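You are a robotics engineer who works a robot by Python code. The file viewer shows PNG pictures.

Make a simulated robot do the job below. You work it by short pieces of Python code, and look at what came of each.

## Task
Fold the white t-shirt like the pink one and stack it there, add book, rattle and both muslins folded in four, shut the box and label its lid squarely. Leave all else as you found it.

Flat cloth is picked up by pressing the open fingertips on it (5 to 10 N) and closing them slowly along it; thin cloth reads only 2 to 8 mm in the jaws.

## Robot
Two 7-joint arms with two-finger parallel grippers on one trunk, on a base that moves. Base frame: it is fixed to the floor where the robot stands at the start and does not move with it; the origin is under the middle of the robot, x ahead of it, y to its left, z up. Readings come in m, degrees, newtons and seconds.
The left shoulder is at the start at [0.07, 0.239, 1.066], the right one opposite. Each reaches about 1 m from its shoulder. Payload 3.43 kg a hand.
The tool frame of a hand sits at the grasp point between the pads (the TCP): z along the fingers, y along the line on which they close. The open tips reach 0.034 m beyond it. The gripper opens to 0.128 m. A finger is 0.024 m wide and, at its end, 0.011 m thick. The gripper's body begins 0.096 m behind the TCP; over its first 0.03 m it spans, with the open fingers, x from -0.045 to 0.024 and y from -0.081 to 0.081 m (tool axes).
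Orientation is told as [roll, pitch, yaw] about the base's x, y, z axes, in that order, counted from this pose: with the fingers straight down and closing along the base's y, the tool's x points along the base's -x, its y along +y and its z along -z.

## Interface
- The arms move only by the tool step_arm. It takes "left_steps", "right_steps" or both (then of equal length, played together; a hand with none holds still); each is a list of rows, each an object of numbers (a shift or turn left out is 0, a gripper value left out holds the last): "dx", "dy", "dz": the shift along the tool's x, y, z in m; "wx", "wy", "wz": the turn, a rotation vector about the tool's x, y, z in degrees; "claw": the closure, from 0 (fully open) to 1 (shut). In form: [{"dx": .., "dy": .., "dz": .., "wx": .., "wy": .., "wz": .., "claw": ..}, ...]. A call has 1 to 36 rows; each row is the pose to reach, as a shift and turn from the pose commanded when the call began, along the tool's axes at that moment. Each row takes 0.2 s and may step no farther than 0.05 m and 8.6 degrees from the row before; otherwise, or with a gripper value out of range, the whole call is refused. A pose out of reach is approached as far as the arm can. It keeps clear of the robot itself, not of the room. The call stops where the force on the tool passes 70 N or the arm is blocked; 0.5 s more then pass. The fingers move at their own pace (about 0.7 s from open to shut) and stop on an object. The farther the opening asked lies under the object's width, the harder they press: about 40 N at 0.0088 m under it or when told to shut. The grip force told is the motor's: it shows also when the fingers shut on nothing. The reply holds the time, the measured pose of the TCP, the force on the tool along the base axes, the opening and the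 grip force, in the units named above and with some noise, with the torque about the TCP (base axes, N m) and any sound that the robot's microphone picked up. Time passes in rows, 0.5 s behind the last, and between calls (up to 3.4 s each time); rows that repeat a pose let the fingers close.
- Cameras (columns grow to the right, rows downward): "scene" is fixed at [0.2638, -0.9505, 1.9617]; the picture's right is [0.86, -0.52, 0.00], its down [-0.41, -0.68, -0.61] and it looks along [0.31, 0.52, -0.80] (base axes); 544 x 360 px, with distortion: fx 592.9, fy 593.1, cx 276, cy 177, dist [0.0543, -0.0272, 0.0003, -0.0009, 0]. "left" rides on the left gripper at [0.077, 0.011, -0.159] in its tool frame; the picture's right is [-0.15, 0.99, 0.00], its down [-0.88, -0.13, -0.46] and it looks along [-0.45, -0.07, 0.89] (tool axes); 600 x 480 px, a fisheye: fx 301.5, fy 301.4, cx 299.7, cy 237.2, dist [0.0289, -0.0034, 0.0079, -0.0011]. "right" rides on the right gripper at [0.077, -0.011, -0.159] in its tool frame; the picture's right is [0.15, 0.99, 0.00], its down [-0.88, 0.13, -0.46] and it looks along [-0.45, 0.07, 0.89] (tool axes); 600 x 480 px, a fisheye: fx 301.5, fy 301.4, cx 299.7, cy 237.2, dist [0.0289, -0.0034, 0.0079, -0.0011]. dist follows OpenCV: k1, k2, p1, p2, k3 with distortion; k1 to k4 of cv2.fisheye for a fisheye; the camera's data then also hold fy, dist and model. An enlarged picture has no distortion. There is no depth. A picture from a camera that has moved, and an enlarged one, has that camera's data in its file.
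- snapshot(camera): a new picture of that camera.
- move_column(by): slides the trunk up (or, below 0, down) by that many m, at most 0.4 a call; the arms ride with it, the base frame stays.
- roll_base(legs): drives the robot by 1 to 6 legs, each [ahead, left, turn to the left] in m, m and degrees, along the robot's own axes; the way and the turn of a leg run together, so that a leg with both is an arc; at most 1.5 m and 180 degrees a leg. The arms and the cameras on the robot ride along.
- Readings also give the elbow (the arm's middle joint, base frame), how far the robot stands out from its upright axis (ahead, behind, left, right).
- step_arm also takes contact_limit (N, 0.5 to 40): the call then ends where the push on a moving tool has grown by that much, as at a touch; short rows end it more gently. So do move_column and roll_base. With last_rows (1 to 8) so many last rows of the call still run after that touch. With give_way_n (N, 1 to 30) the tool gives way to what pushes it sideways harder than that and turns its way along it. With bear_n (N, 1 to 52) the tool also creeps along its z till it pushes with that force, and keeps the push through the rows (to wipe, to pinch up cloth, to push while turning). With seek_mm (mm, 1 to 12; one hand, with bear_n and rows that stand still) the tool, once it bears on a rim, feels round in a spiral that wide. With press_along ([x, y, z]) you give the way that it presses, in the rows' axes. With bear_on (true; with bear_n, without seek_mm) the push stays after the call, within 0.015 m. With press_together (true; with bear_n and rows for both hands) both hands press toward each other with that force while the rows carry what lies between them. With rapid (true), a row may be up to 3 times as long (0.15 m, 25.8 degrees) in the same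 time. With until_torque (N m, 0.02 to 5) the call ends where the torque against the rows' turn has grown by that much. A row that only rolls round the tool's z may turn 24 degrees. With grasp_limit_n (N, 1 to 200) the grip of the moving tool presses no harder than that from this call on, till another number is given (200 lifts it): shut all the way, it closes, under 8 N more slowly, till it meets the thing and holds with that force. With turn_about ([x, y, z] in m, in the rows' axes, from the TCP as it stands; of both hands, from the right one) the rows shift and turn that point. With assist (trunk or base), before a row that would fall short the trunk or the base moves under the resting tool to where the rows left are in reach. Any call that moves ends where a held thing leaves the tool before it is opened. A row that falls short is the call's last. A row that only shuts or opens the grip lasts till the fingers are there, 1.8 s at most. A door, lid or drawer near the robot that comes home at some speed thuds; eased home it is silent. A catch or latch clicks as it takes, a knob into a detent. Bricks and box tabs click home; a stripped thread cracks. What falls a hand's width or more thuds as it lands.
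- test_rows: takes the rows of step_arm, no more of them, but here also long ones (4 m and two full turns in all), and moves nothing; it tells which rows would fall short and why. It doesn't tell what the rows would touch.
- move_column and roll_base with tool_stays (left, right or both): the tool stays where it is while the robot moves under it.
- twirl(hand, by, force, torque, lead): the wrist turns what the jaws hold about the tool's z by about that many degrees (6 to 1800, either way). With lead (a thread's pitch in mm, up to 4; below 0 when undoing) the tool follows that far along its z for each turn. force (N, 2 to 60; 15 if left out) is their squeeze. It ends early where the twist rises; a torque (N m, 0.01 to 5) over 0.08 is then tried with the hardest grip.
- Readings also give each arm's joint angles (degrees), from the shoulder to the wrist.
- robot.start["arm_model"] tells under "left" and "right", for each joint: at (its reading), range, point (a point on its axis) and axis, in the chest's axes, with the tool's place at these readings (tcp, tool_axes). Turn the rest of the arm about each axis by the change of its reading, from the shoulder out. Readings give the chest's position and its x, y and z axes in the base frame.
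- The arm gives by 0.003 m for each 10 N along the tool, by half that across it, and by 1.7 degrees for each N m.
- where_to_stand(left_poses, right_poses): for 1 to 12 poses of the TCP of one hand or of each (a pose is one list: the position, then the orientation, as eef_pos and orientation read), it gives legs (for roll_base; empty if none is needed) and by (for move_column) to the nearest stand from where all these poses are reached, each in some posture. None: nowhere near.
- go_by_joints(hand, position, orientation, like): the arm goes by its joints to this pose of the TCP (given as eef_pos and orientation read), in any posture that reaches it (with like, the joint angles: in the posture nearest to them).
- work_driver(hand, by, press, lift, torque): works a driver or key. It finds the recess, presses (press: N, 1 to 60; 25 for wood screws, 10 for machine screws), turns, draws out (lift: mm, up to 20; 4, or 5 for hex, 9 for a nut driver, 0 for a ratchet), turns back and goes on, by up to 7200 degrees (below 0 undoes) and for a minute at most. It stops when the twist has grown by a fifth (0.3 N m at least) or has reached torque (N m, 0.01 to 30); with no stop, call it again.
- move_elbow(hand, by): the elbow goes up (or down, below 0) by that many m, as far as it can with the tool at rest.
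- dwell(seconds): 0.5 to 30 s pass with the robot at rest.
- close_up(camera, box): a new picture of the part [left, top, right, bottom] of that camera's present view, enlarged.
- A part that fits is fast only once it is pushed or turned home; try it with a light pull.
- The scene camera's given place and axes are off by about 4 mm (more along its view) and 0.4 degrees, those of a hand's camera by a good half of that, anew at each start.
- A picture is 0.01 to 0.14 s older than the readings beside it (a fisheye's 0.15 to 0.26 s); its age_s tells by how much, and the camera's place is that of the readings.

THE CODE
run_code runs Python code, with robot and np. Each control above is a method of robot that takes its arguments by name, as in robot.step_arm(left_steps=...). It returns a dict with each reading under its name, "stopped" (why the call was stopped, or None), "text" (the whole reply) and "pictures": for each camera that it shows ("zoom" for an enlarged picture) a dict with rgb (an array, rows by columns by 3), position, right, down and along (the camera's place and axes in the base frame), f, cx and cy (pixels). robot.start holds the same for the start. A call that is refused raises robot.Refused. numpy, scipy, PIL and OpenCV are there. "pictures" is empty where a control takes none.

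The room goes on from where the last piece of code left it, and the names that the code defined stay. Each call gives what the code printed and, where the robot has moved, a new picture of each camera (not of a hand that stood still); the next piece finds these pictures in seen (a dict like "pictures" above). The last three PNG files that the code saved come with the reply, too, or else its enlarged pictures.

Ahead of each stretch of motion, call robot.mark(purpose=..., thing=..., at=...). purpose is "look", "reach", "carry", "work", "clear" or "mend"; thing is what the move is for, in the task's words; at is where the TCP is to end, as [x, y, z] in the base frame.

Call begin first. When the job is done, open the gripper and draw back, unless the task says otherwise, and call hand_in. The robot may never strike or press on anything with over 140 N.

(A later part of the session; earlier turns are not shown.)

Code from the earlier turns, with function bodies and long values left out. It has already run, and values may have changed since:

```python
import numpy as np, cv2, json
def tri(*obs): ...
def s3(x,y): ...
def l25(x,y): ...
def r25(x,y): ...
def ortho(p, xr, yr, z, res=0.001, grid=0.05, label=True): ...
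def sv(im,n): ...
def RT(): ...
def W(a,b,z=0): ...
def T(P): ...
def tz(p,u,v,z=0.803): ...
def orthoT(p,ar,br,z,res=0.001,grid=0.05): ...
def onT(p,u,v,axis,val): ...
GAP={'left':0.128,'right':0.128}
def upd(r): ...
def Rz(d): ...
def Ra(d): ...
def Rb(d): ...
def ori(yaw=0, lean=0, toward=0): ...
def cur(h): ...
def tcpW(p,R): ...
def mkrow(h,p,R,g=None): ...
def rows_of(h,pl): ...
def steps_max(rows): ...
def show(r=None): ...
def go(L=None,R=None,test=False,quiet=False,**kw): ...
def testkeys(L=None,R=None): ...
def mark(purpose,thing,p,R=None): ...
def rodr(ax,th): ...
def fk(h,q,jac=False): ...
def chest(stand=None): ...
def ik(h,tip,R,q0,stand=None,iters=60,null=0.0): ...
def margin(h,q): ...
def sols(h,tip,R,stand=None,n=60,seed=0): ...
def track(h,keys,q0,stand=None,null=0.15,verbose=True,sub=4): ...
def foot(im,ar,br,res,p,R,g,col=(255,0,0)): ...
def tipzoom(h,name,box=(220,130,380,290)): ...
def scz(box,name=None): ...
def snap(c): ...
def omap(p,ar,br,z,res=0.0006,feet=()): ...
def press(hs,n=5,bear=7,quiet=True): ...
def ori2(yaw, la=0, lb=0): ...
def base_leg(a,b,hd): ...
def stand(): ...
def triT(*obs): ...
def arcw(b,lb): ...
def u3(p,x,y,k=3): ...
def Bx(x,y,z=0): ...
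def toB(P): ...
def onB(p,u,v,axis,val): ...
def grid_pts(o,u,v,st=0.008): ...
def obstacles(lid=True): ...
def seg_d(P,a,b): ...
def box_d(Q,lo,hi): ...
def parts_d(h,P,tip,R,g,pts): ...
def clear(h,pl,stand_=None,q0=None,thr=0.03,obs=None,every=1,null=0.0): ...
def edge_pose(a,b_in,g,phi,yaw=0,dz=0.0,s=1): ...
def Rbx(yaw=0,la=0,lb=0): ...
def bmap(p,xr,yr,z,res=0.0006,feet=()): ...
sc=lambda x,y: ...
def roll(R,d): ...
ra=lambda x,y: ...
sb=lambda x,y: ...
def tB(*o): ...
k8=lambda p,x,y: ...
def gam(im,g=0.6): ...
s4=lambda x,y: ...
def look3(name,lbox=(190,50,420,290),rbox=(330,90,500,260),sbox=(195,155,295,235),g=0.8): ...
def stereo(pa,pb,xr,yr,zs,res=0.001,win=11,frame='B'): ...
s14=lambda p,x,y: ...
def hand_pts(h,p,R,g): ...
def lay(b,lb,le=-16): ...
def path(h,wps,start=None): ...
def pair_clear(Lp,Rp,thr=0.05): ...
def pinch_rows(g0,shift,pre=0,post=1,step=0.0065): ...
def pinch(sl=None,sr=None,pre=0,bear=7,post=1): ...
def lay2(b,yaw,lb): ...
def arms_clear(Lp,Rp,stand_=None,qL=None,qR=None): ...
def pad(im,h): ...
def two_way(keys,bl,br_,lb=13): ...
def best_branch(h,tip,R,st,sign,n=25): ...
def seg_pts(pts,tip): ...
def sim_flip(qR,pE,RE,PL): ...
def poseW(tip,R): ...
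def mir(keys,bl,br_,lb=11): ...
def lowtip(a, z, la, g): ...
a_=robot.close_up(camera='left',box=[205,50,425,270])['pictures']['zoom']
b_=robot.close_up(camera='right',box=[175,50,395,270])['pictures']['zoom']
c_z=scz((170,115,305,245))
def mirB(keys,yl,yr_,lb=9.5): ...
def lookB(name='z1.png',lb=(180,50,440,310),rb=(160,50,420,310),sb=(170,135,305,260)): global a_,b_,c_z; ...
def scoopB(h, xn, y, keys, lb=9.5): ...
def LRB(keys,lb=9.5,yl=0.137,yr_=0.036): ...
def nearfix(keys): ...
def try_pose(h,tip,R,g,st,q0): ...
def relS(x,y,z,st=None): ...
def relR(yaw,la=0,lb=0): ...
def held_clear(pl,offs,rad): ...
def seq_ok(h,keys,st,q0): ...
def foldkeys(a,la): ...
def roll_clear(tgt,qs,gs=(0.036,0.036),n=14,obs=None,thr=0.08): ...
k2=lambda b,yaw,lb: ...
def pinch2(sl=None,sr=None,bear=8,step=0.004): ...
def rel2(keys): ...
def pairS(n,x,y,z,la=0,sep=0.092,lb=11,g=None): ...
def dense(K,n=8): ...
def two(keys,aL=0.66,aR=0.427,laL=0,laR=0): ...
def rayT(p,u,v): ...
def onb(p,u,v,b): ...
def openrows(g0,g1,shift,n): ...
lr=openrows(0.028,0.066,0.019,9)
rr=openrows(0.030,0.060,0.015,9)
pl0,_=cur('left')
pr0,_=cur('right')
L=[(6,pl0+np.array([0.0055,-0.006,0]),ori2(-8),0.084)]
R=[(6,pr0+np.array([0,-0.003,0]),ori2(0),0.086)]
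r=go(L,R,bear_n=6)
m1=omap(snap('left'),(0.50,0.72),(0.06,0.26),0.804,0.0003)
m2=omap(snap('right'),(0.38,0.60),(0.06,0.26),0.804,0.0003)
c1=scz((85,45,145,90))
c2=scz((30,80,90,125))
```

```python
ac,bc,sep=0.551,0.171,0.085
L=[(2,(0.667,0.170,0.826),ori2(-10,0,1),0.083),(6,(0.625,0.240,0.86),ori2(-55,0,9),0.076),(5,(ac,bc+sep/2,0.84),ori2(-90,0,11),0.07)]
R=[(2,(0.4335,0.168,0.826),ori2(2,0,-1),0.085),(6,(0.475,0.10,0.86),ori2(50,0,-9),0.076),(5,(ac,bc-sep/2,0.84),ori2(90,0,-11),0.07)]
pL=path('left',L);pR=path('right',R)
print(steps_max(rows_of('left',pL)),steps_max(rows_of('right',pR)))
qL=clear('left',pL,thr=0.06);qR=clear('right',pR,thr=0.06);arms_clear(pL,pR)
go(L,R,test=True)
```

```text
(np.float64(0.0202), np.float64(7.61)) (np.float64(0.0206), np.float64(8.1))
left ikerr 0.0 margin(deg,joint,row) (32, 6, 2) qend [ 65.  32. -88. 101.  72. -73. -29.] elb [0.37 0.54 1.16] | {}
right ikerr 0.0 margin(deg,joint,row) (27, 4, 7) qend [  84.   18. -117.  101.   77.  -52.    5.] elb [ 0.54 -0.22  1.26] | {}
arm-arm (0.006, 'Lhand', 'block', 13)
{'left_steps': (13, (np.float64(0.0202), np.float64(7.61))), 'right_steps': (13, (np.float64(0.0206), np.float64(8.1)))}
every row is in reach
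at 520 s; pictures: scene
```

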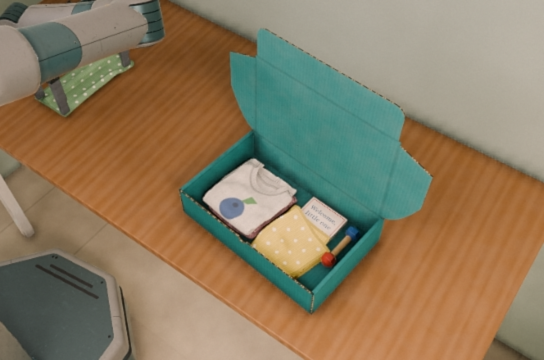

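```python
LB=12.5
L=[(2,(0.667,0.170,0.826),ori2(-10,0,1),0.083),(6,(0.625,0.240,0.86),ori2(-55,0,10),0.076),(5,(ac,bc+sep/2,0.835),ori2(-90,0,LB),0.07)]
R=[(2,(0.4335,0.168,0.826),ori2(2,0,-1),0.085),(6,(0.475,0.10,0.86),ori2(50,0,-10),0.076),(5,(ac,bc-sep/2,0.835),ori2(90,0,-LB),0.07)]
pL=path('left',L);pR=path('right',R)
print(steps_max(rows_of('left',pL)),steps_max(rows_of('right',pR))); arms_clear(pL,pR)
mark('reach','green muslin',(ac,bc+sep/2,0.803),ori2(-90,0,LB))
r=go(L,R)
fl=((ac,bc+sep/2,0.803),ori2(-90),0.07); fr=((ac,bc-sep/2,0.803),ori2(90),0.07)
m1=omap(seen['left'],(0.39,0.71),(0.06,0.28),0.804,0.0004,feet=[fl,fr]); m2=omap(seen['right'],(0.39,0.71),(0.06,0.28),0.804,0.0004,feet=[fl,fr])
sv(np.hstack([m1,m2]),'m.png')
```

```text
(np.float64(0.0203), np.float64(7.64)) (np.float64(0.021), np.float64(8.13))
arm-arm (0.015, 'Lhand', 'block', 13)
left tip [0.551  0.2128 0.8328] z [-0.   -0.21 -0.98] y [ 1.  0. -0.] F [-0.6  0.4  1. ] gap 0.0707 gf 0.0 J [63.8, 32.7, -87.3, 101.0, 72.2, -72.3, -30.2] elb [0.36 0.55 1.15]
right tip [0.551  0.1259 0.8323] z [-0.    0.22 -0.98] y [-1.  0.  0.] F [ 0.3 -1.3  0.3] gap 0.0692 gf 0.1 J [83.5, 19.3, -117.0, 101.6, 75.5, -50.3, 5.8] elb [ 0.54 -0.23  1.26]
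t 524.3 stopped None
  > left joints allow a turn about the tool's z of: [140.0, -230.0]
  > right joints allow a turn about the tool's z of: [220.0, -180.0]
at 524 s; pictures: scene, right, left, m.png
```

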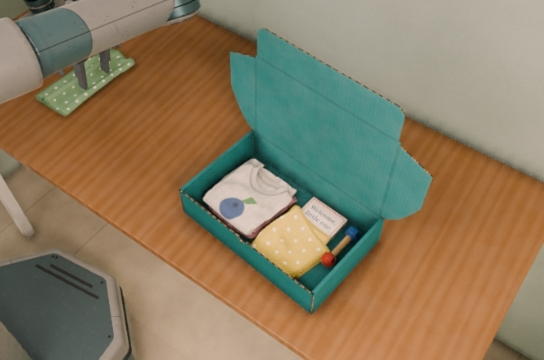

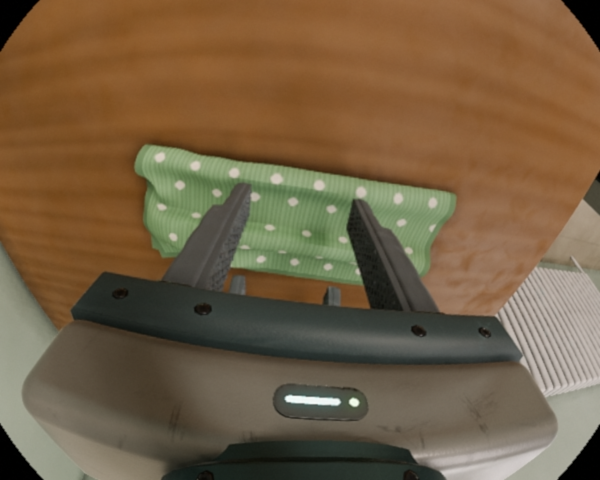

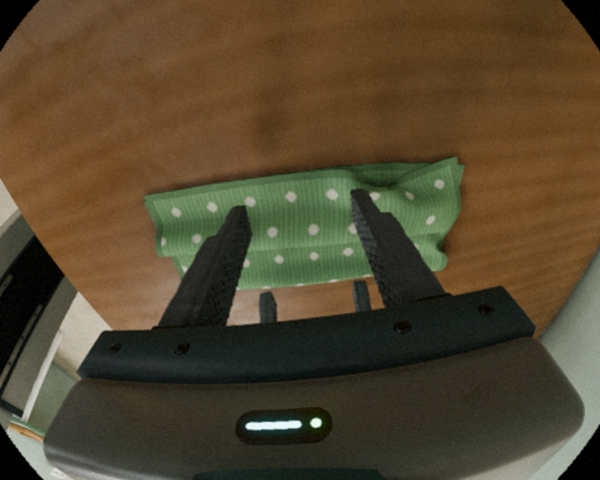

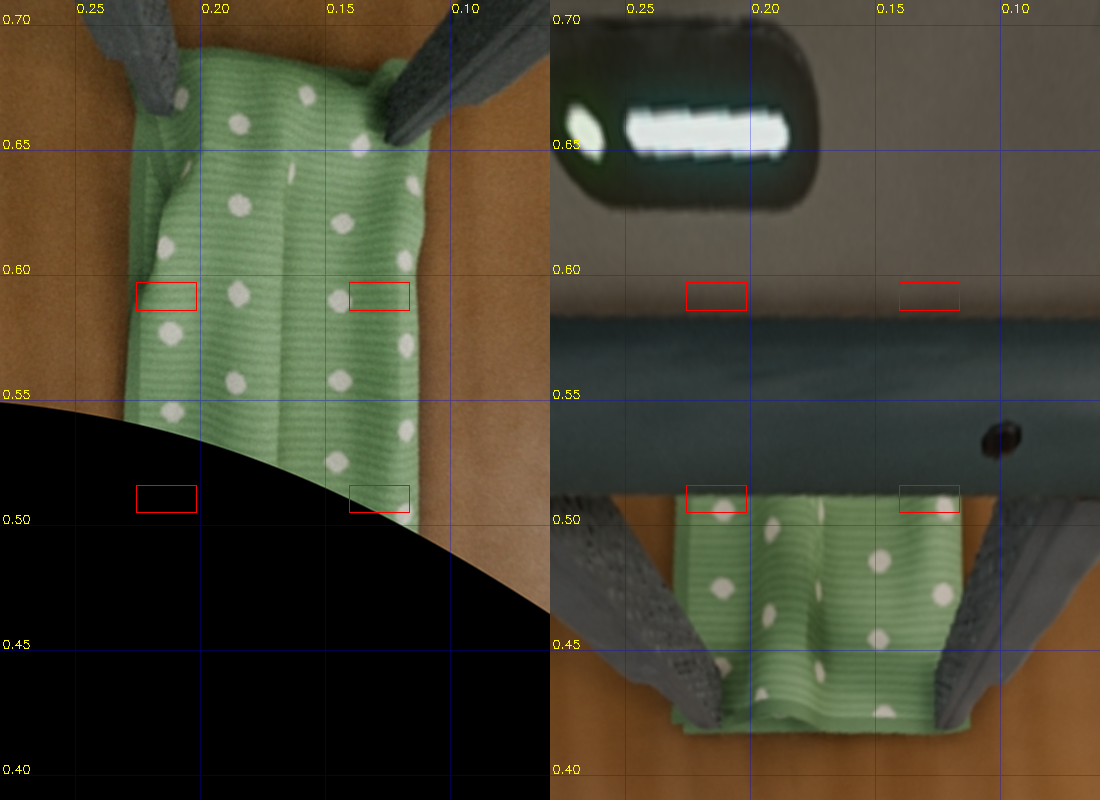

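```python
m1=omap(seen['left'],(0.39,0.71),(0.06,0.28),0.804,0.0004,feet=[fl,fr]); m2=omap(seen['right'],(0.39,0.71),(0.06,0.28),0.804,0.0004,feet=[fl,fr])
sv(np.hstack([m1,m2]),'m.png')
```

```text
at 524 s; pictures: m.png
```

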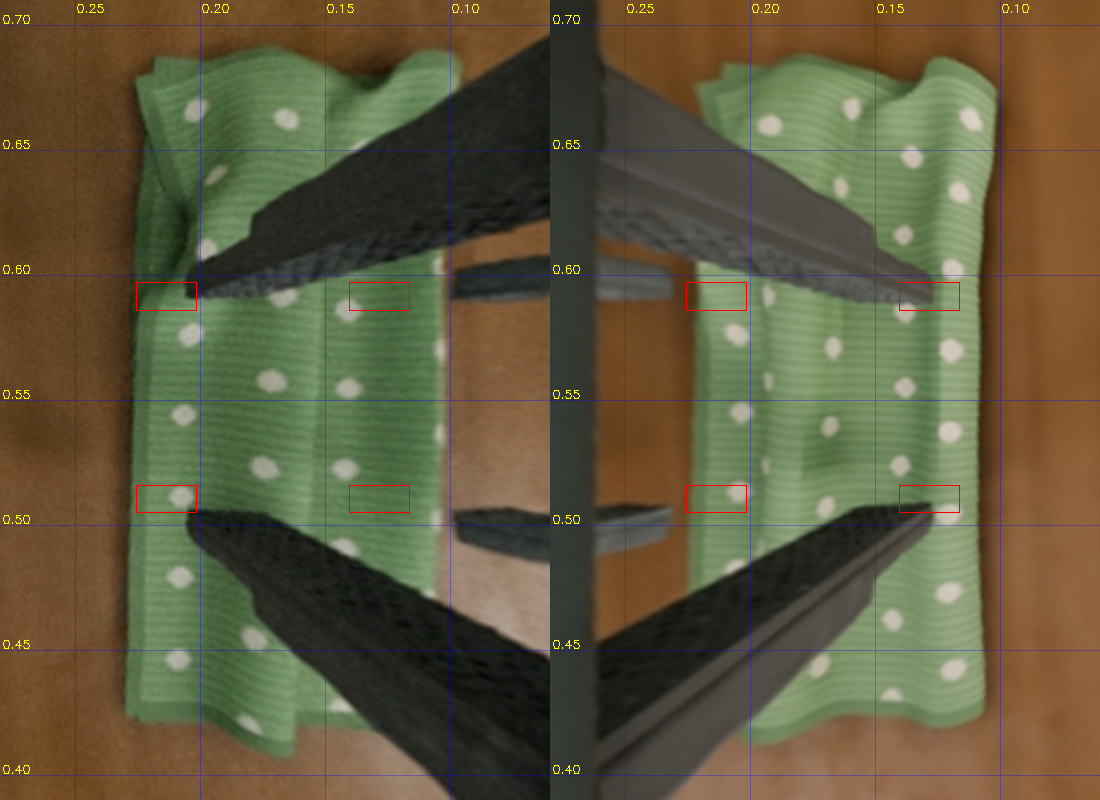

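```python
ac=0.553;LB=13
L=[(3,(ac,0.2055,0.815),ori2(-90,0,LB),0.07),(2,(ac,0.205,0.806),None,None)]
R=[(3,(ac,0.125,0.815),ori2(90,0,-LB),0.07),(2,(ac,0.125,0.806),None,None)]
arms_clear(path('left',L),path('right',R))
mark('reach','green muslin',(ac,0.205,0.804),ori2(-90,0,LB))
go(L,R)
press(['left','right'],n=5,bear=8,quiet=False)
pinch2(0.05,0.05,step=0.005)
lookB('z1.png',lb=(150,80,450,380),rb=(150,80,450,380),sb=(20,30,170,130))
```

```text
arm-arm (0.012, 'Lhand', 'block', 4)
left tip [0.5536 0.205  0.8061] z [ 0.   -0.22 -0.98] y [ 1.   -0.01  0.  ] F [-0.8 -0.2  3.6] gap 0.0696 gf 0.1 J [61.7, 31.2, -87.8, 98.0, 70.5, -70.0, -31.8] elb [0.36 0.54 1.14]
right tip [0.553  0.125  0.8058] z [-0.    0.22 -0.98] y [-1.  0.  0.] F [-0.4 -1.2  1.1] gap 0.0692 gf 0.1 J [80.9, 18.7, -117.6, 98.8, 74.0, -49.0, 4.7] elb [ 0.54 -0.23  1.24]
t 525.8 stopped None
  > left joints allow a turn about the tool's z of: [140.0, -240.0]
  > right joints allow a turn about the tool's z of: [180.0, -180.0]
left tip [0.5535 0.2046 0.8057] z [ 0.   -0.22 -0.98] y [ 1.   -0.01  0.01] F [0.1 1.6 7.8] gap 0.0696 gf 0.0 J [61.6, 31.1, -87.8, 97.9, 70.3, -70.0, -31.7] elb [0.36 0.54 1.14]
right tip [0.5527 0.1256 0.8042] z [ 0.    0.22 -0.98] y [-1.  0.  0.] F [ 0.1 -3.5  8. ] gap 0.0692 gf 0.1 J [80.7, 18.6, -117.6, 98.5, 73.7, -49.0, 4.9] elb [ 0.54 -0.23  1.24]
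t 527.0 stopped None
  > left joints allow a turn about the tool's z of: [140.0, -240.0]
  > right joints allow a turn about the tool's z of: [180.0, -180.0]
left tip [0.5555 0.2035 0.8075] z [ 0.01 -0.23 -0.97] y [ 1.   -0.01  0.01] F [0.  0.  7.7] gap 0.0078 gf 29.3 J [61.5, 31.2, -87.5, 98.0, 70.2, -69.7, -31.9] elb [0.36 0.54 1.14]
right tip [0.5514 0.1266 0.8043] z [ 0.    0.22 -0.97] y [-1.  0. -0.] F [-0.4 -2.4  8.8] gap 0.0044 gf 4.8 J [80.4, 18.7, -117.2, 98.9, 72.9, -49.2, 5.6] elb [ 0.54 -0.23  1.24]
t 536.9 stopped None
  > left joints allow a turn about the tool's z of: [140.0, -240.0]
  > right joints allow a turn about the tool's z of: [220.0, -180.0]
at 537 s; pictures: scene, right, left, z1.png
```

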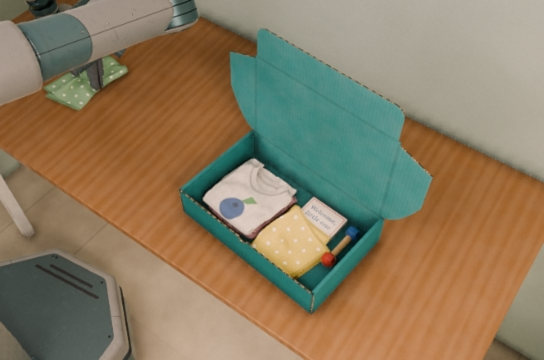

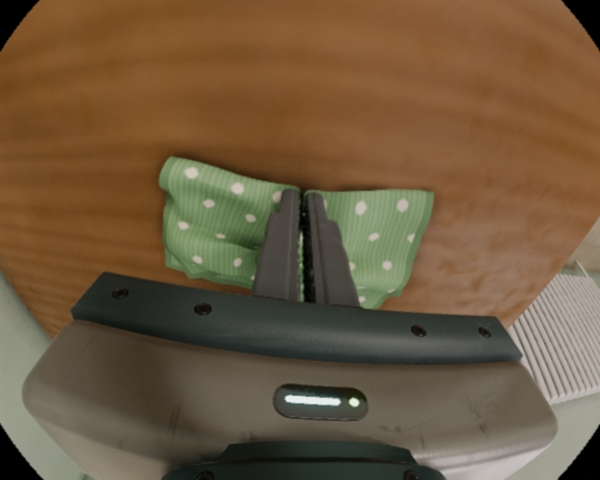

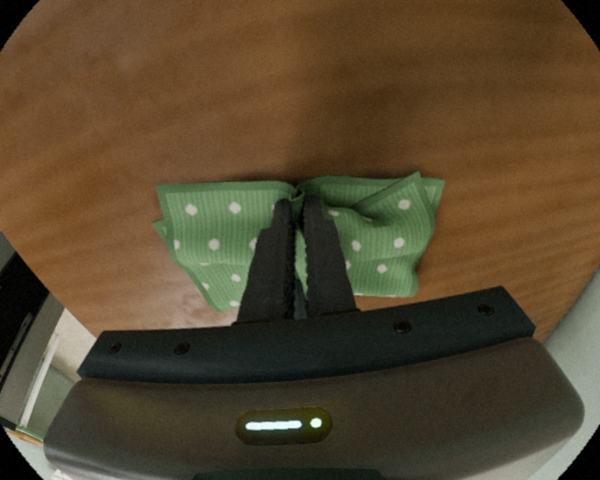

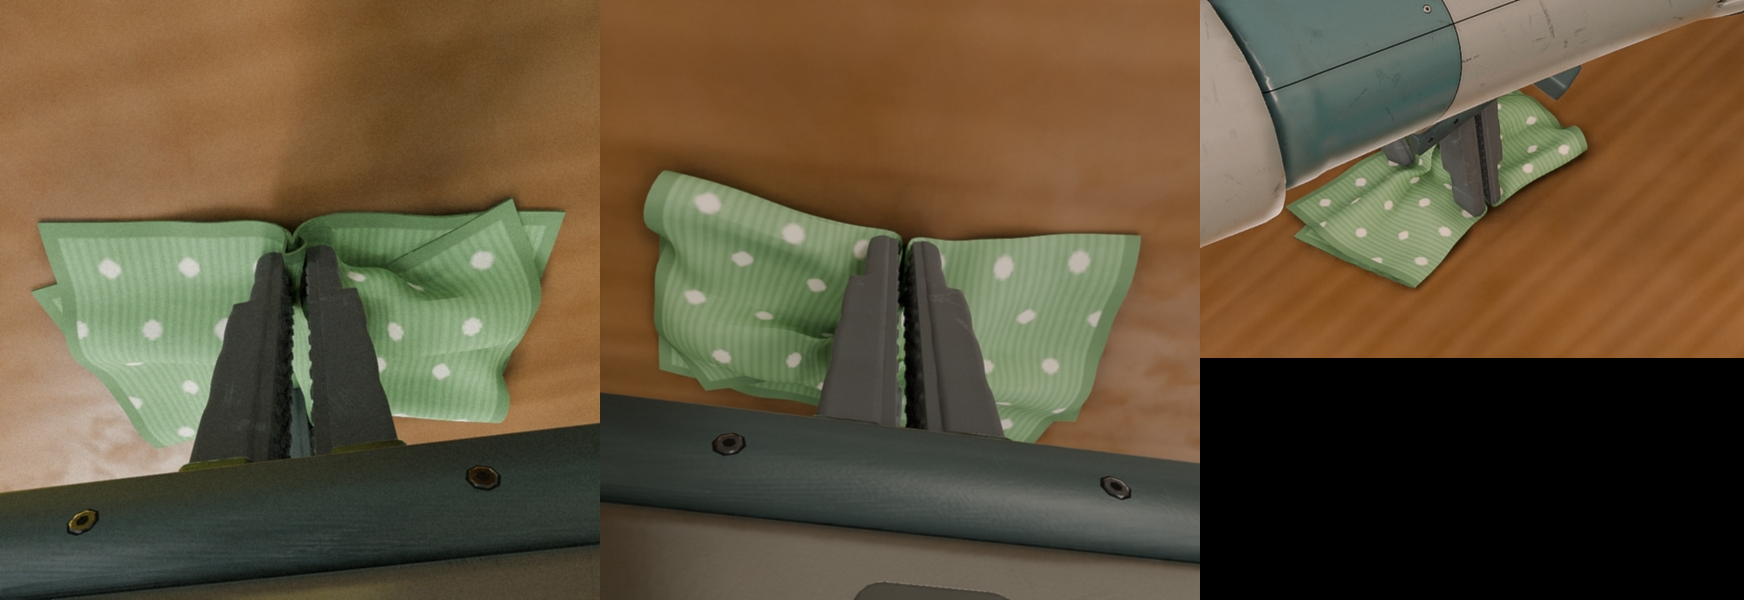

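```python
GAP['left']=GAP['right']=0.0001
SEP=0.079
l2,r2=pairS(6,0.54,-0.04,1.04,-3,sep=SEP,lb=13)
L=[(4,(0.555,0.2035,0.90),ori2(-90,0,13),0.0),l2]
R=[(4,(0.552,0.125,0.90),ori2(90,0,-13),0.0),r2]
pL=path('left',L);pR=path('right',R)
print(steps_max(rows_of('left',pL)),steps_max(rows_of('right',pR)))
qL=clear('left',pL,thr=0.06);qR=clear('right',pR,thr=0.06);arms_clear(pL,pR)
tg=Bx(-0.62,-0.02,0); print(tg, base_leg(tg[0],tg[1],-5.4))
roll_clear((tg[0],tg[1],-5.4),(qL,qR),(0.005,0.005),thr=0.08)
```

```text
(np.float64(0.032), np.float64(1.47)) (np.float64(0.0319), np.float64(1.47))
left ikerr 0.0 margin(deg,joint,row) (28, 6, 10) qend [ 79.  24. -79. 112.  81. -87.  -4.] elb [0.43 0.5  1.25] | {}
right ikerr 0.0 margin(deg,joint,row) (28, 4, 10) qend [ 103.   35. -109.  116.   94.  -61.  -11.] elb [ 0.51 -0.34  1.39] | {}
arm-arm (0.01, 'Lhand', 'block', 2)
[-0.13980193 -0.50828451  0.        ] [-0.17, -0.551, -13.7]
roll {('right', 'lid', 'body'): 0.071}
at 537 s; pictures: none, as the robot has not moved
```

```python
mark('carry','green muslin',l2[1],l2[2])
r=go(L,R)
lookB('z1.png',lb=(170,60,430,320),rb=(170,60,430,320),sb=(20,0,170,110))
```

```text
left tip [0.5511 0.1229 1.0369] z [ 0.07 -0.22 -0.97] y [0.99 0.14 0.04] F [-0.6 -1.2  0.6] gap 0.0041 gf 40.3 J [79.3, 24.5, -78.7, 112.1, 81.7, -86.7, -4.3] elb [0.43 0.5  1.25]
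right tip [0.5625 0.0446 1.0365] z [ 0.01  0.23 -0.97] y [-0.99 -0.15 -0.05] F [-0.4 -0.5 -0.1] gap 0.0044 gf 4.2 J [102.6, 34.6, -109.0, 116.8, 93.7, -61.5, -10.6] elb [ 0.51 -0.34  1.39]
t 539.8 stopped None
  > left joints allow a turn about the tool's z of: [160.0, -180.0]
  > right joints allow a turn about the tool's z of: [180.0, -160.0]
at 540 s; pictures: scene, right, left, z1.png
```

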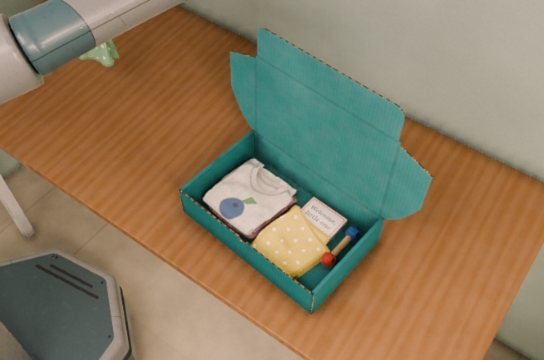

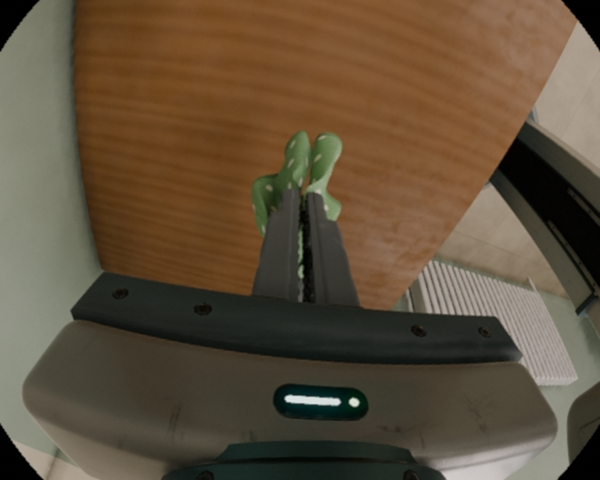

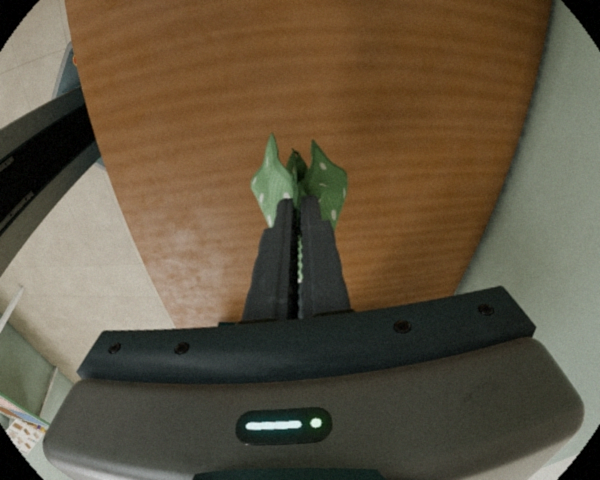

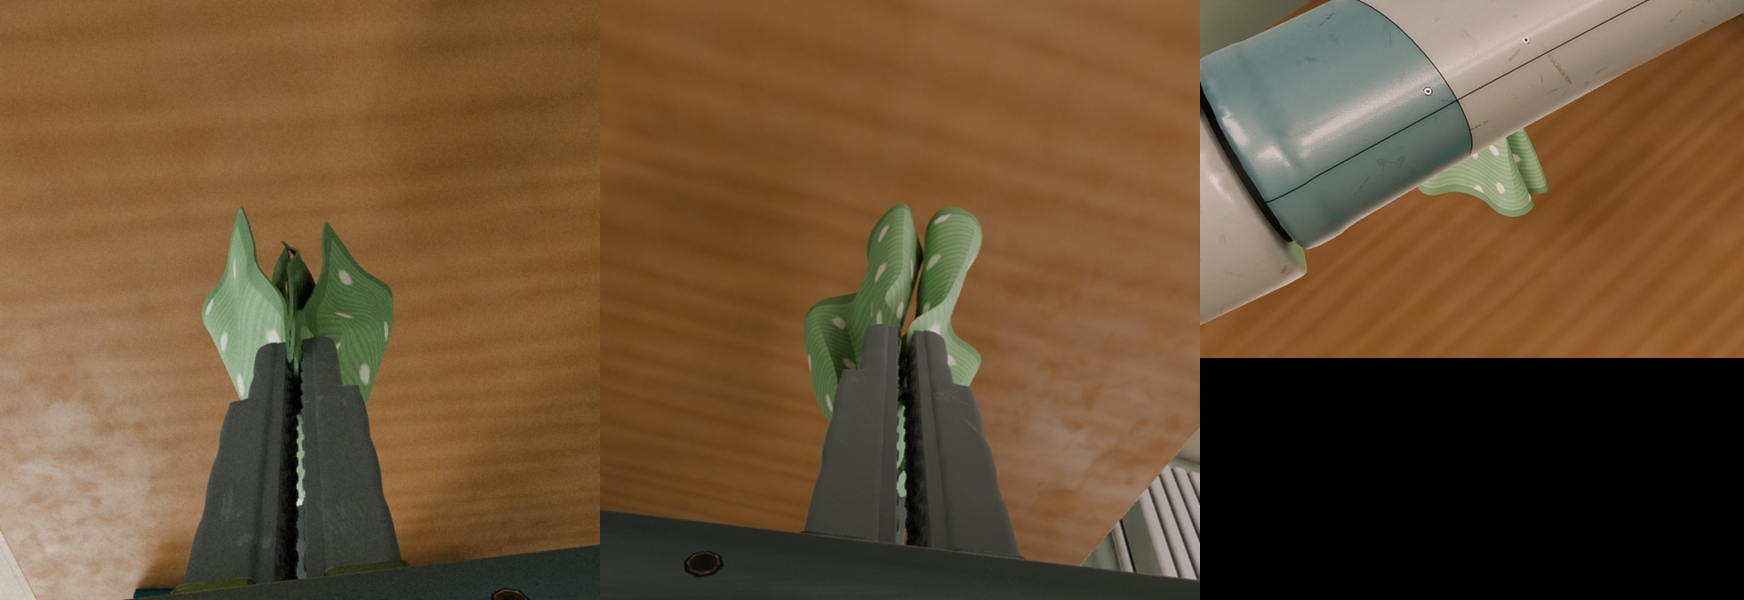

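```python
robot.mark(purpose='carry',thing='green muslin',at=tcpW(Bx(-0.08,-0.02,1.04),Rbx(-90,-3,13)))
r=upd(robot.roll_base(legs=[base_leg(tg[0],tg[1],-5.4)])); show(r); print(stand())
print(toB(cur('left')[0]),toB(cur('right')[0]))
```

```text
left tip [ 0.3973 -0.5597  1.0364] z [ 0.02 -0.22 -0.97] y [ 0.99 -0.09  0.04] F [-1.1 -0.5  1. ] gap 0.0041 gf 39.8 J [79.4, 24.3, -78.8, 111.9, 81.6, -87.0, -4.2] elb [ 0.36 -0.17  1.25]
right tip [ 0.3894 -0.6383  1.0364] z [ 0.07  0.22 -0.97] y [-0.99  0.09 -0.05] F [-0.6 -0.1  0. ] gap 0.0044 gf 3.9 J [102.6, 34.6, -109.0, 116.8, 93.6, -61.5, -10.5] elb [ 0.25 -1.    1.39]
t 544.2 stopped None
(array([-0.137, -0.506]), -5.6, 1.3163)
[-0.0804615  -0.02091939  1.03635041] [-0.08097778 -0.09994037  1.03643784]
at 544 s; pictures: scene, right, left
```

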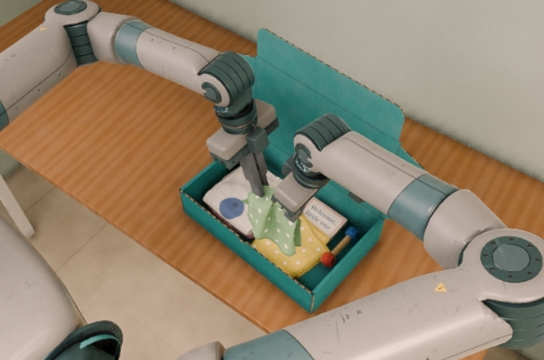

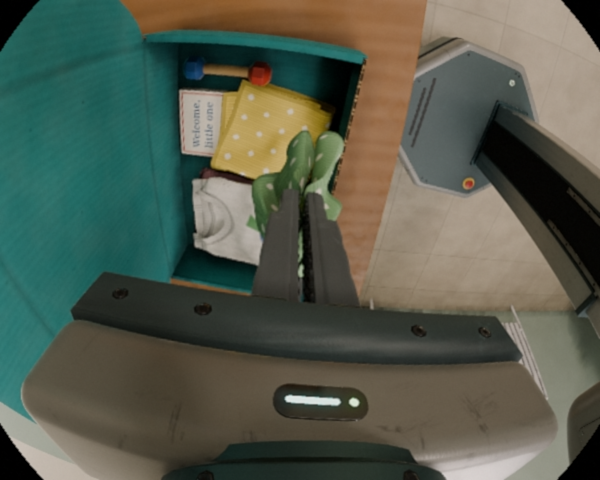

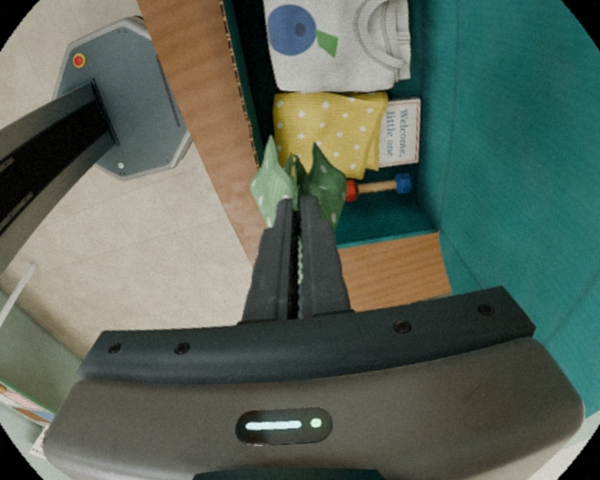

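```python
lookB('z1.png',lb=(230,40,450,260),rb=(150,30,390,270),sb=(205,160,355,300))
m1=bmap(seen['left'],(-0.13,0.13),(-0.20,0.06),0.82,0.0005); m2=bmap(seen['right'],(-0.13,0.13),(-0.20,0.06),0.82,0.0005)
sv(np.hstack([m1,m2]),'m.png')
```

```text
at 544 s; pictures: z1.png, m.png
```

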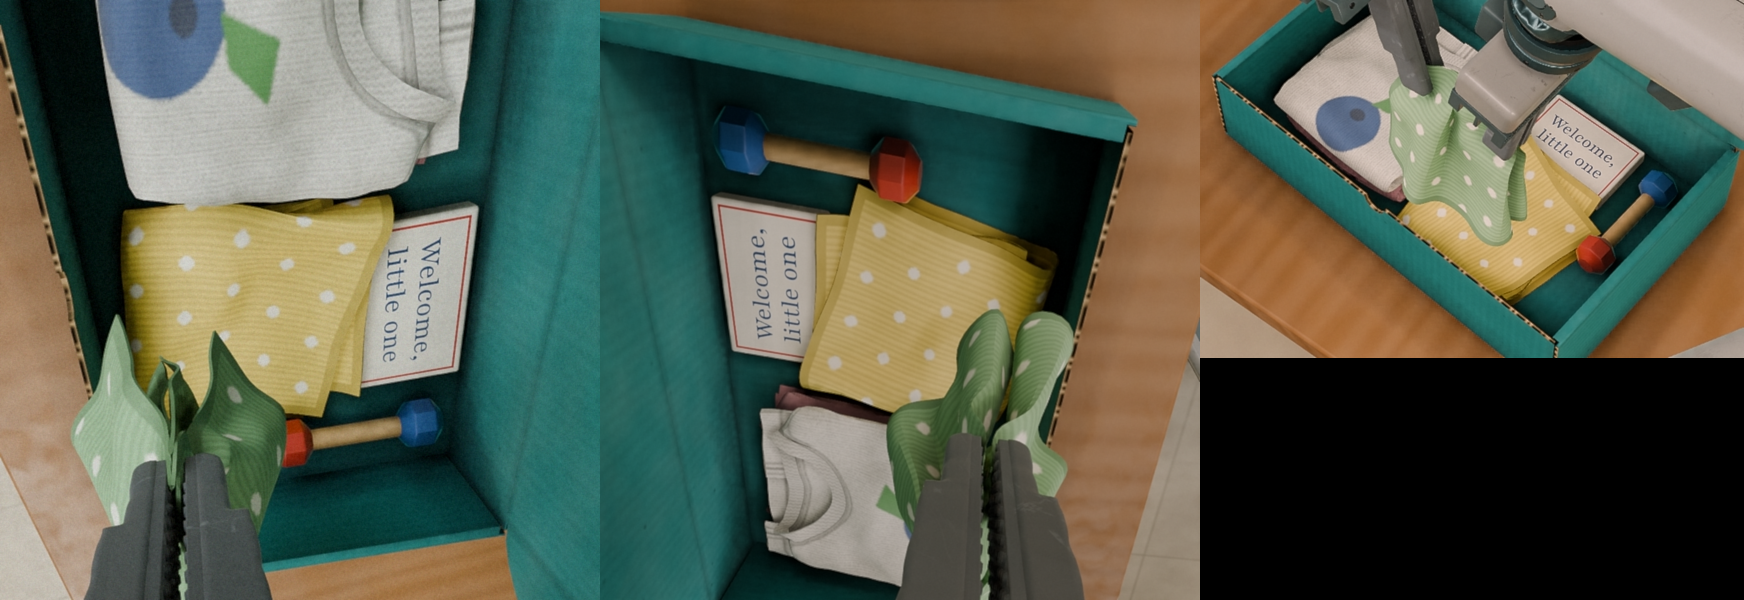

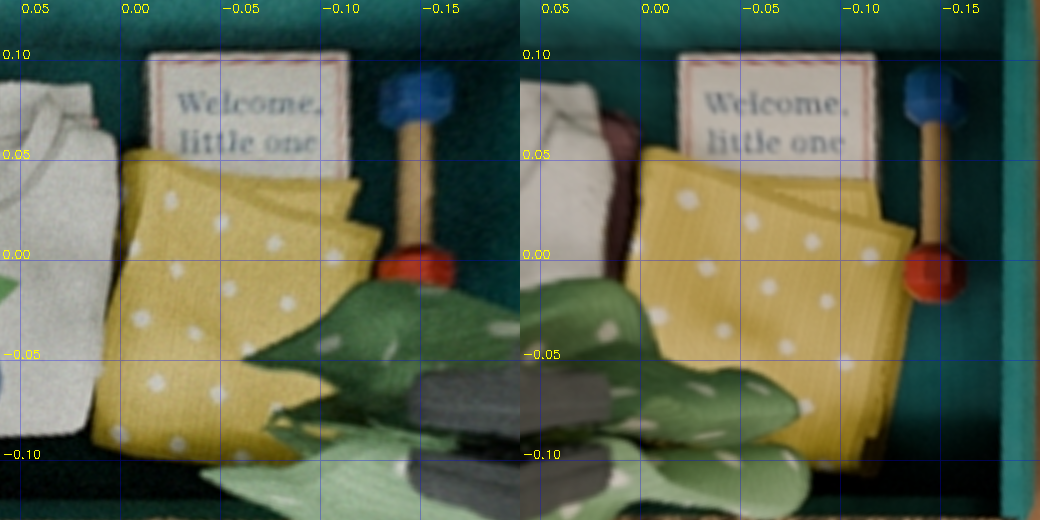

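```python
print('R front loop',tB((b_,452,313),(c_z,306,243)))
print('R back loop',tB((b_,393,311),(c_z,322,218)))
print('L front corner',tB((a_,118,315),(c_z,205,190)), onB(a_,118,315,1,0.0), onB(a_,216,333,1,0.0))
yl,yr=-0.021,-0.100
keys=[(6,.035,1.005,-17,None),(3,.079,.966,-25,None),(3,.075,.932,-25,None),(2,.058,.917,-24,None),(2,.030,.911,-22,None),(2,.003,.896,-20,None),(3,-.032,.868,-17,None),(3,-.056,.843,-14,None)]
L,R=mirB(keys,yl,yr,13)
pL=path('left',L);pR=path('right',R)
print(steps_max(rows_of('left',pL)),steps_max(rows_of('right',pR)))
qL=clear('left',pL,thr=0.04);qR=clear('right',pR,thr=0.04);arms_clear(pL,pR)
go(L,R,test=True)
```

```text
R front loop (array([-0.102, -0.125,  0.939]), [0.0004, 0.0004])
R back loop (array([-0.076, -0.12 ,  0.937]), [0.0011, 0.0011])
L front corner (array([-0.099, -0.015,  0.896]), [0.0002, 0.0002]) [-0.0961  0.      0.9372] [-0.0593  0.      0.9728]
(np.float64(0.0219), np.float64(2.67)) (np.float64(0.0219), np.float64(2.67))
left ikerr 0.0002 margin(deg,joint,row) (29, 6, 1) qend [ 63.  24. -90. 107.  51. -72.  -6.] elb [ 0.33 -0.16  1.13] | {'walls-fing': (0.032, 24), 'lid-body': (0.031, 9), 'lid-fing': (0.031, 10)}
right ikerr 0.0002 margin(deg,joint,row) (29, 4, 1) qend [  83.   32. -117.  111.   55.  -51.    3.] elb [ 0.26 -0.98  1.25] | {'walls-fing': (0.032, 24), 'lid-body': (0.032, 10), 'lid-fing': (0.031, 10)}
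arm-arm (0.011, 'Lhand', 'block', 2)
{'left_steps': (24, (np.float64(0.0219), np.float64(2.67))), 'right_steps': (24, (np.float64(0.0219), np.float64(2.67)))}
every row is in reach
at 544 s; pictures: scene
```

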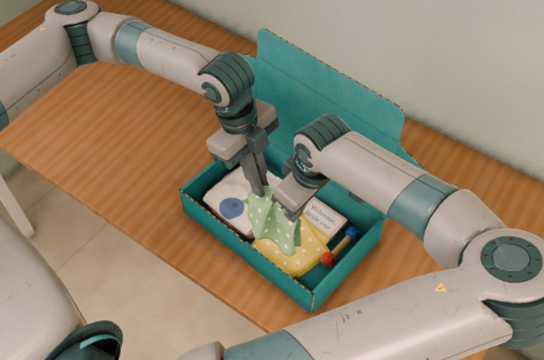

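```python
keys=[(6,.04,1.005,-19,None),(3,.085,.962,-28,None),(3,.081,.926,-28,None),(2,.060,.914,-26,None),(2,.034,.907,-23,None),(2,.008,.892,-20,None),(3,-.021,.866,-17,None),(3,-.040,.842,-14,None)]
L,R=mirB(keys,yl,yr,13)
pL=path('left',L);pR=path('right',R)
print(steps_max(rows_of('left',pL)),steps_max(rows_of('right',pR)))
qL=clear('left',pL,thr=0.04);qR=clear('right',pR,thr=0.04);arms_clear(pL,pR)
mark('carry','green muslin',L[-1][1],L[-1][2])
r=go(L,R)
lookB('z1.png',lb=(170,60,470,360),rb=(130,60,430,360),sb=(205,160,355,300))
```

```text
(np.float64(0.0234), np.float64(3.0)) (np.float64(0.0233), np.float64(3.0))
left ikerr 0.0002 margin(deg,joint,row) (29, 6, 1) qend [ 64.  24. -90. 104.  52. -71.  -8.] elb [ 0.33 -0.16  1.14] | {'lid-body': (0.033, 10), 'lid-fing': (0.025, 10)}
right ikerr 0.0002 margin(deg,joint,row) (28, 4, 1) qend [  83.   31. -117.  108.   58.  -50.    0.] elb [ 0.27 -0.98  1.26] | {'lid-body': (0.033, 10), 'lid-fing': (0.025, 10)}
arm-arm (0.011, 'Lhand', 'block', 2)
left tip [ 0.4376 -0.5632  0.8418] z [ 0.21 -0.25 -0.95] y [ 0.97 -0.09  0.24] F [-0.6 -1.2  0.6] gap 0.0037 gf 40.1 J [63.0, 24.2, -88.8, 104.6, 51.4, -71.6, -8.2] elb [ 0.33 -0.16  1.13]
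right tip [ 0.4303 -0.6417  0.8416] z [ 0.26  0.2  -0.95] y [-0.97  0.09 -0.24] F [-0.4 -0.1  0.6] gap 0.0033 gf 39.9 J [83.0, 30.9, -116.5, 109.1, 57.1, -50.3, 0.4] elb [ 0.26 -0.98  1.26]
t 549.7 stopped None
  > left joints allow a turn about the tool's z of: [200.0, -230.0]
  > right joints allow a turn about the tool's z of: [250.0, -200.0]
at 550 s; pictures: scene, right, left, z1.png
```

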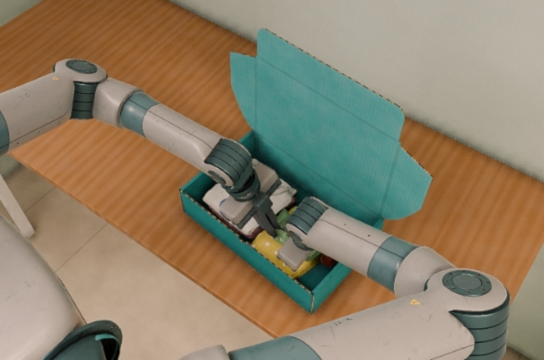

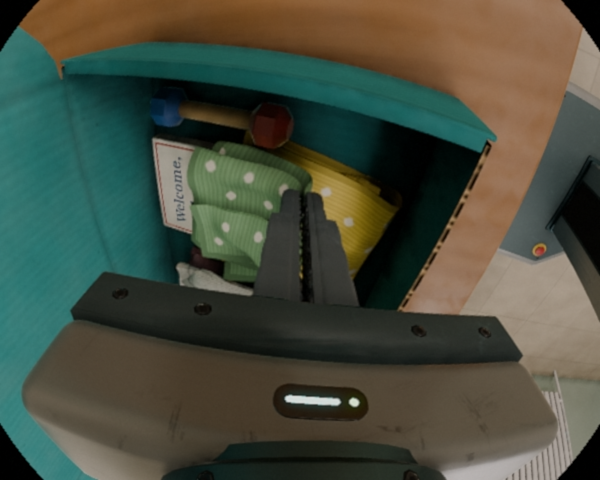

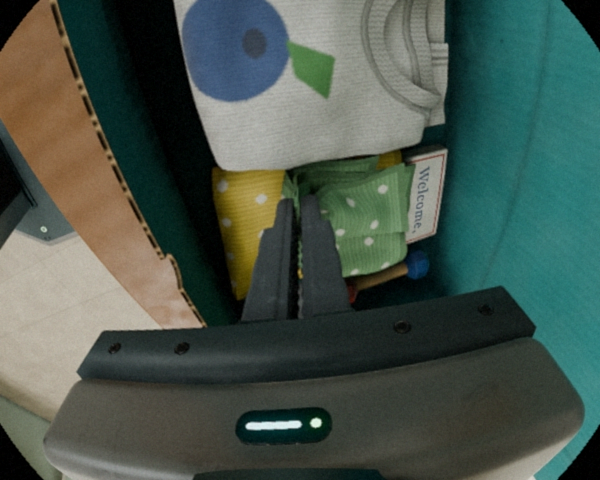

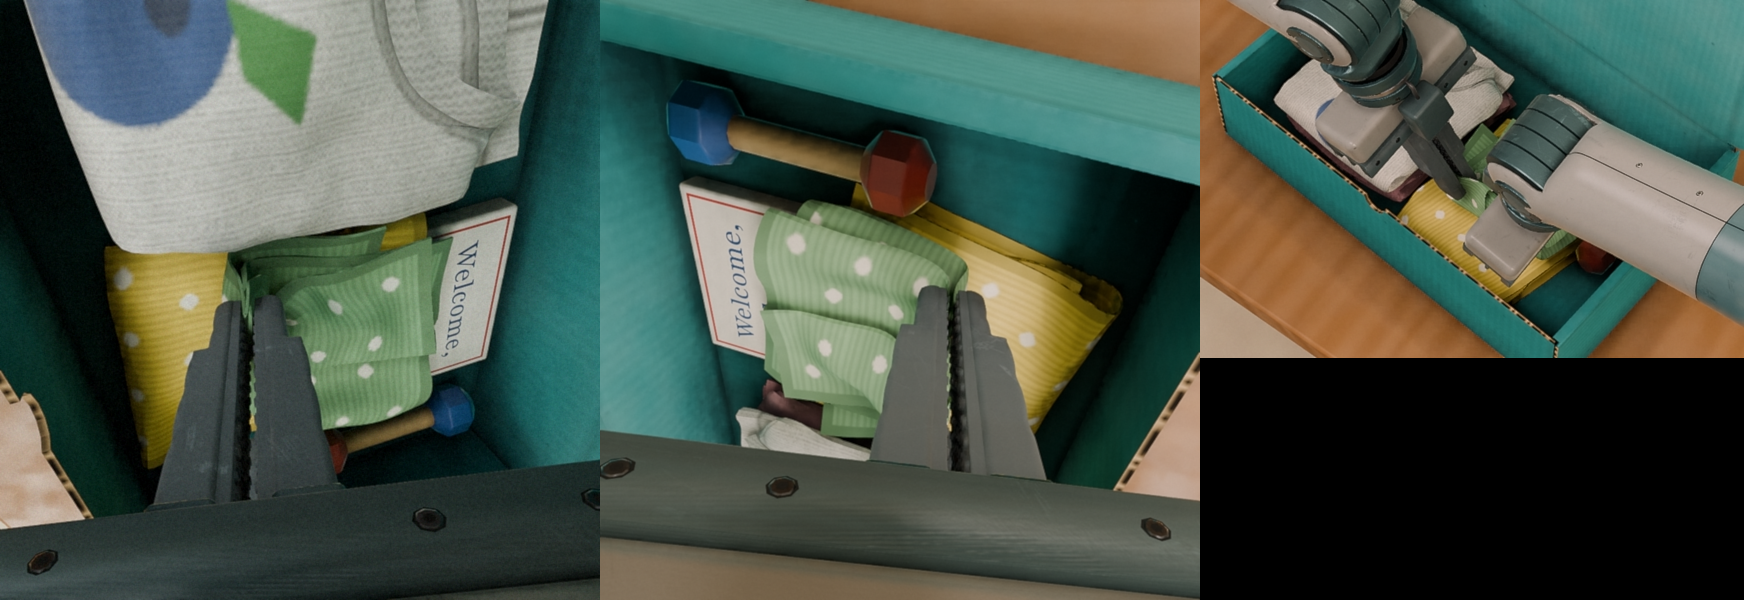

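```python
keys=[(2,-.043,.841,-23,0.0),(2,-.045,.845,-24,.019),(3,-.062,.880,-20,.023),(4,-.06,.955,-12,.03)]
L,R=mirB(keys,yl,yr,13)
GAP['left']=GAP['right']=0.0
pL=path('left',L);pR=path('right',R)
print(steps_max(rows_of('left',pL)),steps_max(rows_of('right',pR)))
qL=clear('left',pL,thr=0.04);qR=clear('right',pR,thr=0.04);arms_clear(pL,pR)
print([r_.get('claw') for r_ in rows_of('left',pL)])
```

```text
(np.float64(0.0224), np.float64(4.53)) (np.float64(0.0224), np.float64(4.47))
left ikerr 0.0 margin(deg,joint,row) (30, 4, 10) qend [ 71.  25. -83. 113.  63. -82.  -4.] elb [ 0.35 -0.16  1.19] | {'walls-fing': (0.019, 6)}
right ikerr 0.0001 margin(deg,joint,row) (25, 4, 9) qend [  94.   34. -113.  118.   71.  -56.   -1.] elb [ 0.26 -1.    1.33] | {'walls-fing': (0.019, 6)}
arm-arm (0.011, 'Lhand', 'block', 1)
[None, None, 0.92578, 0.85156, 0.84115, 0.83073, 0.82031, 0.80664, 0.79297, 0.7793, 0.76562]
at 550 s; pictures: none, as the robot has not moved
```

```python
mark('clear','green muslin',L[-1][1],L[-1][2])
r=go(L,R)
lookB('z1.png',lb=(170,40,470,340),rb=(130,40,430,340),sb=(205,160,355,300))
```

```text
left tip [ 0.4174 -0.5618  0.9555] z [ 0.18 -0.24 -0.95] y [ 0.97 -0.09  0.21] F [-0.8  0.1 -0.6] gap 0.0289 gf 0.1 J [71.7, 25.2, -83.5, 114.1, 62.7, -81.7, -3.5] elb [ 0.35 -0.16  1.19]
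right tip [ 0.4101 -0.6401  0.9552] z [ 0.22  0.21 -0.95] y [-0.97  0.09 -0.2 ] F [-0.7 -1.2  0.2] gap 0.0311 gf 0.1 J [94.4, 34.0, -112.8, 118.5, 70.9, -56.8, -1.0] elb [ 0.26 -1.    1.33]
t 552.5 stopped None
  > left joints allow a turn about the tool's z of: [180.0, -200.0]
  > right joints allow a turn about the tool's z of: [180.0, -180.0]
at 553 s; pictures: scene, right, left, z1.png
```

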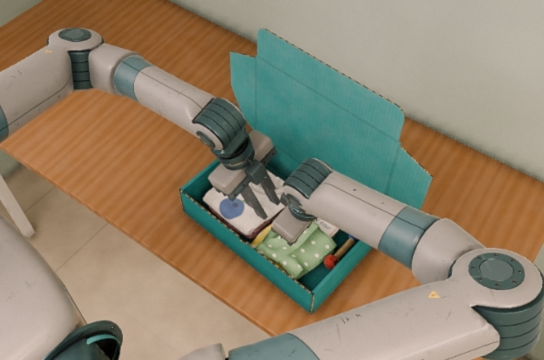

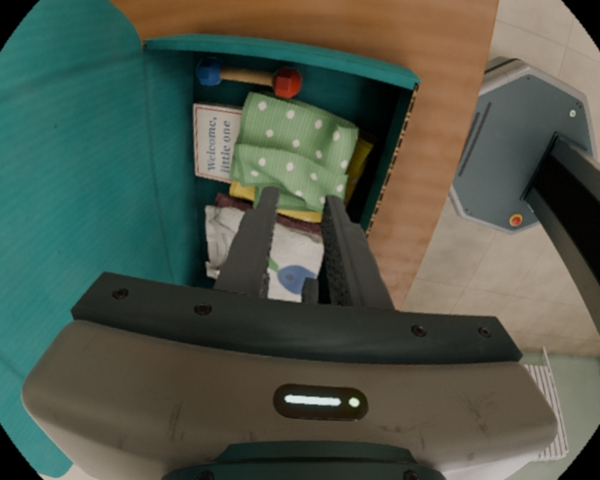

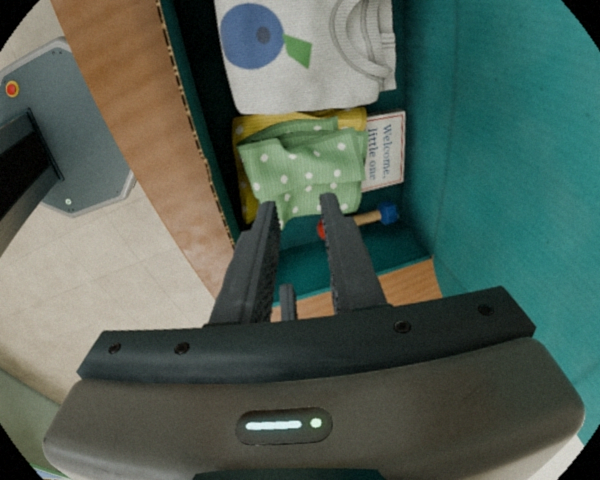

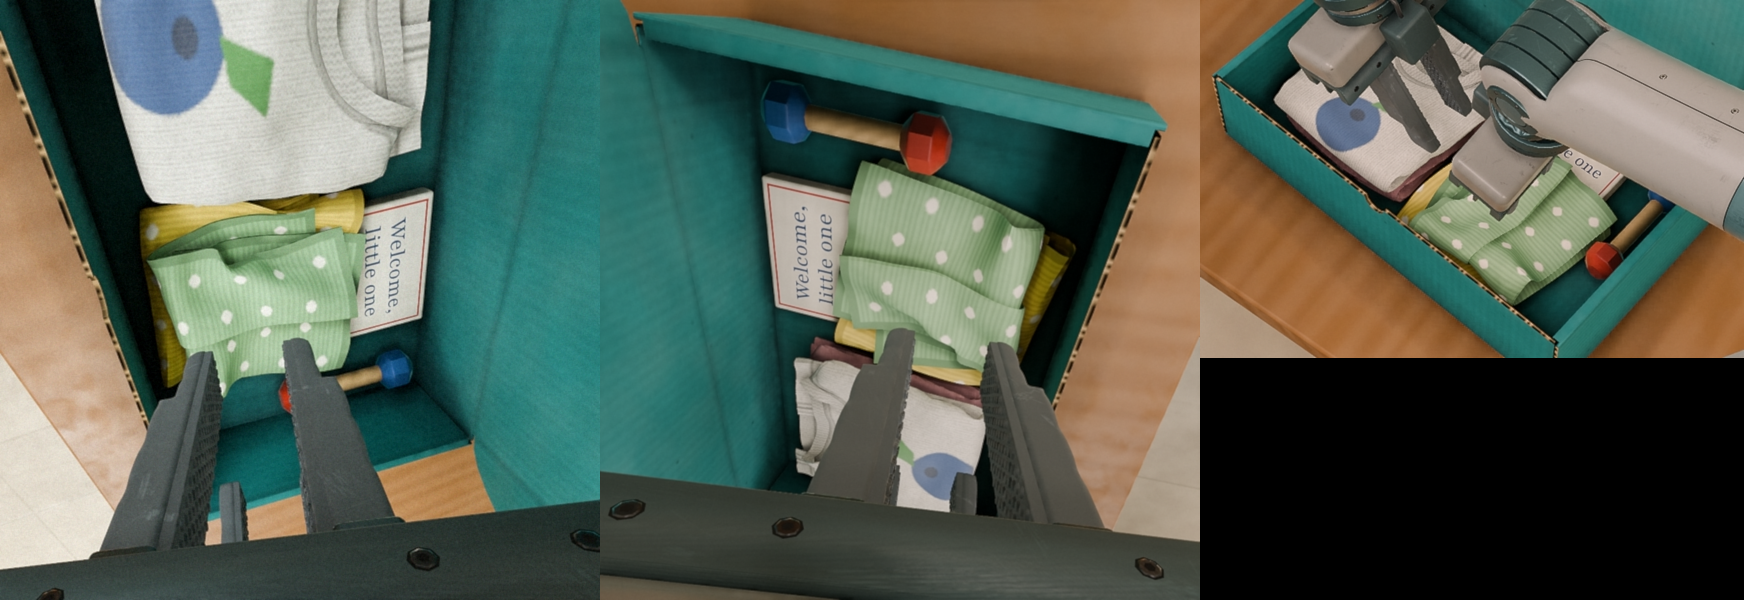

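```python
za=robot.close_up(camera='left',box=[225,85,385,245])['pictures']['zoom']; zb=robot.close_up(camera='right',box=[220,75,380,235])['pictures']['zoom']; zc=scz((245,215,345,285))
sv(np.hstack([za['rgb'],zb['rgb'],pad(zc['rgb'],600)]),'z1.png')
m1=bmap(za,(-0.12,0.08),(-0.16,0.04),0.835,0.00033); m2=bmap(zb,(-0.12,0.08),(-0.16,0.04),0.835,0.00033)
sv(np.hstack([m1,m2]),'m.png')
```

```text
at 553 s; pictures: z1.png, m.png
```

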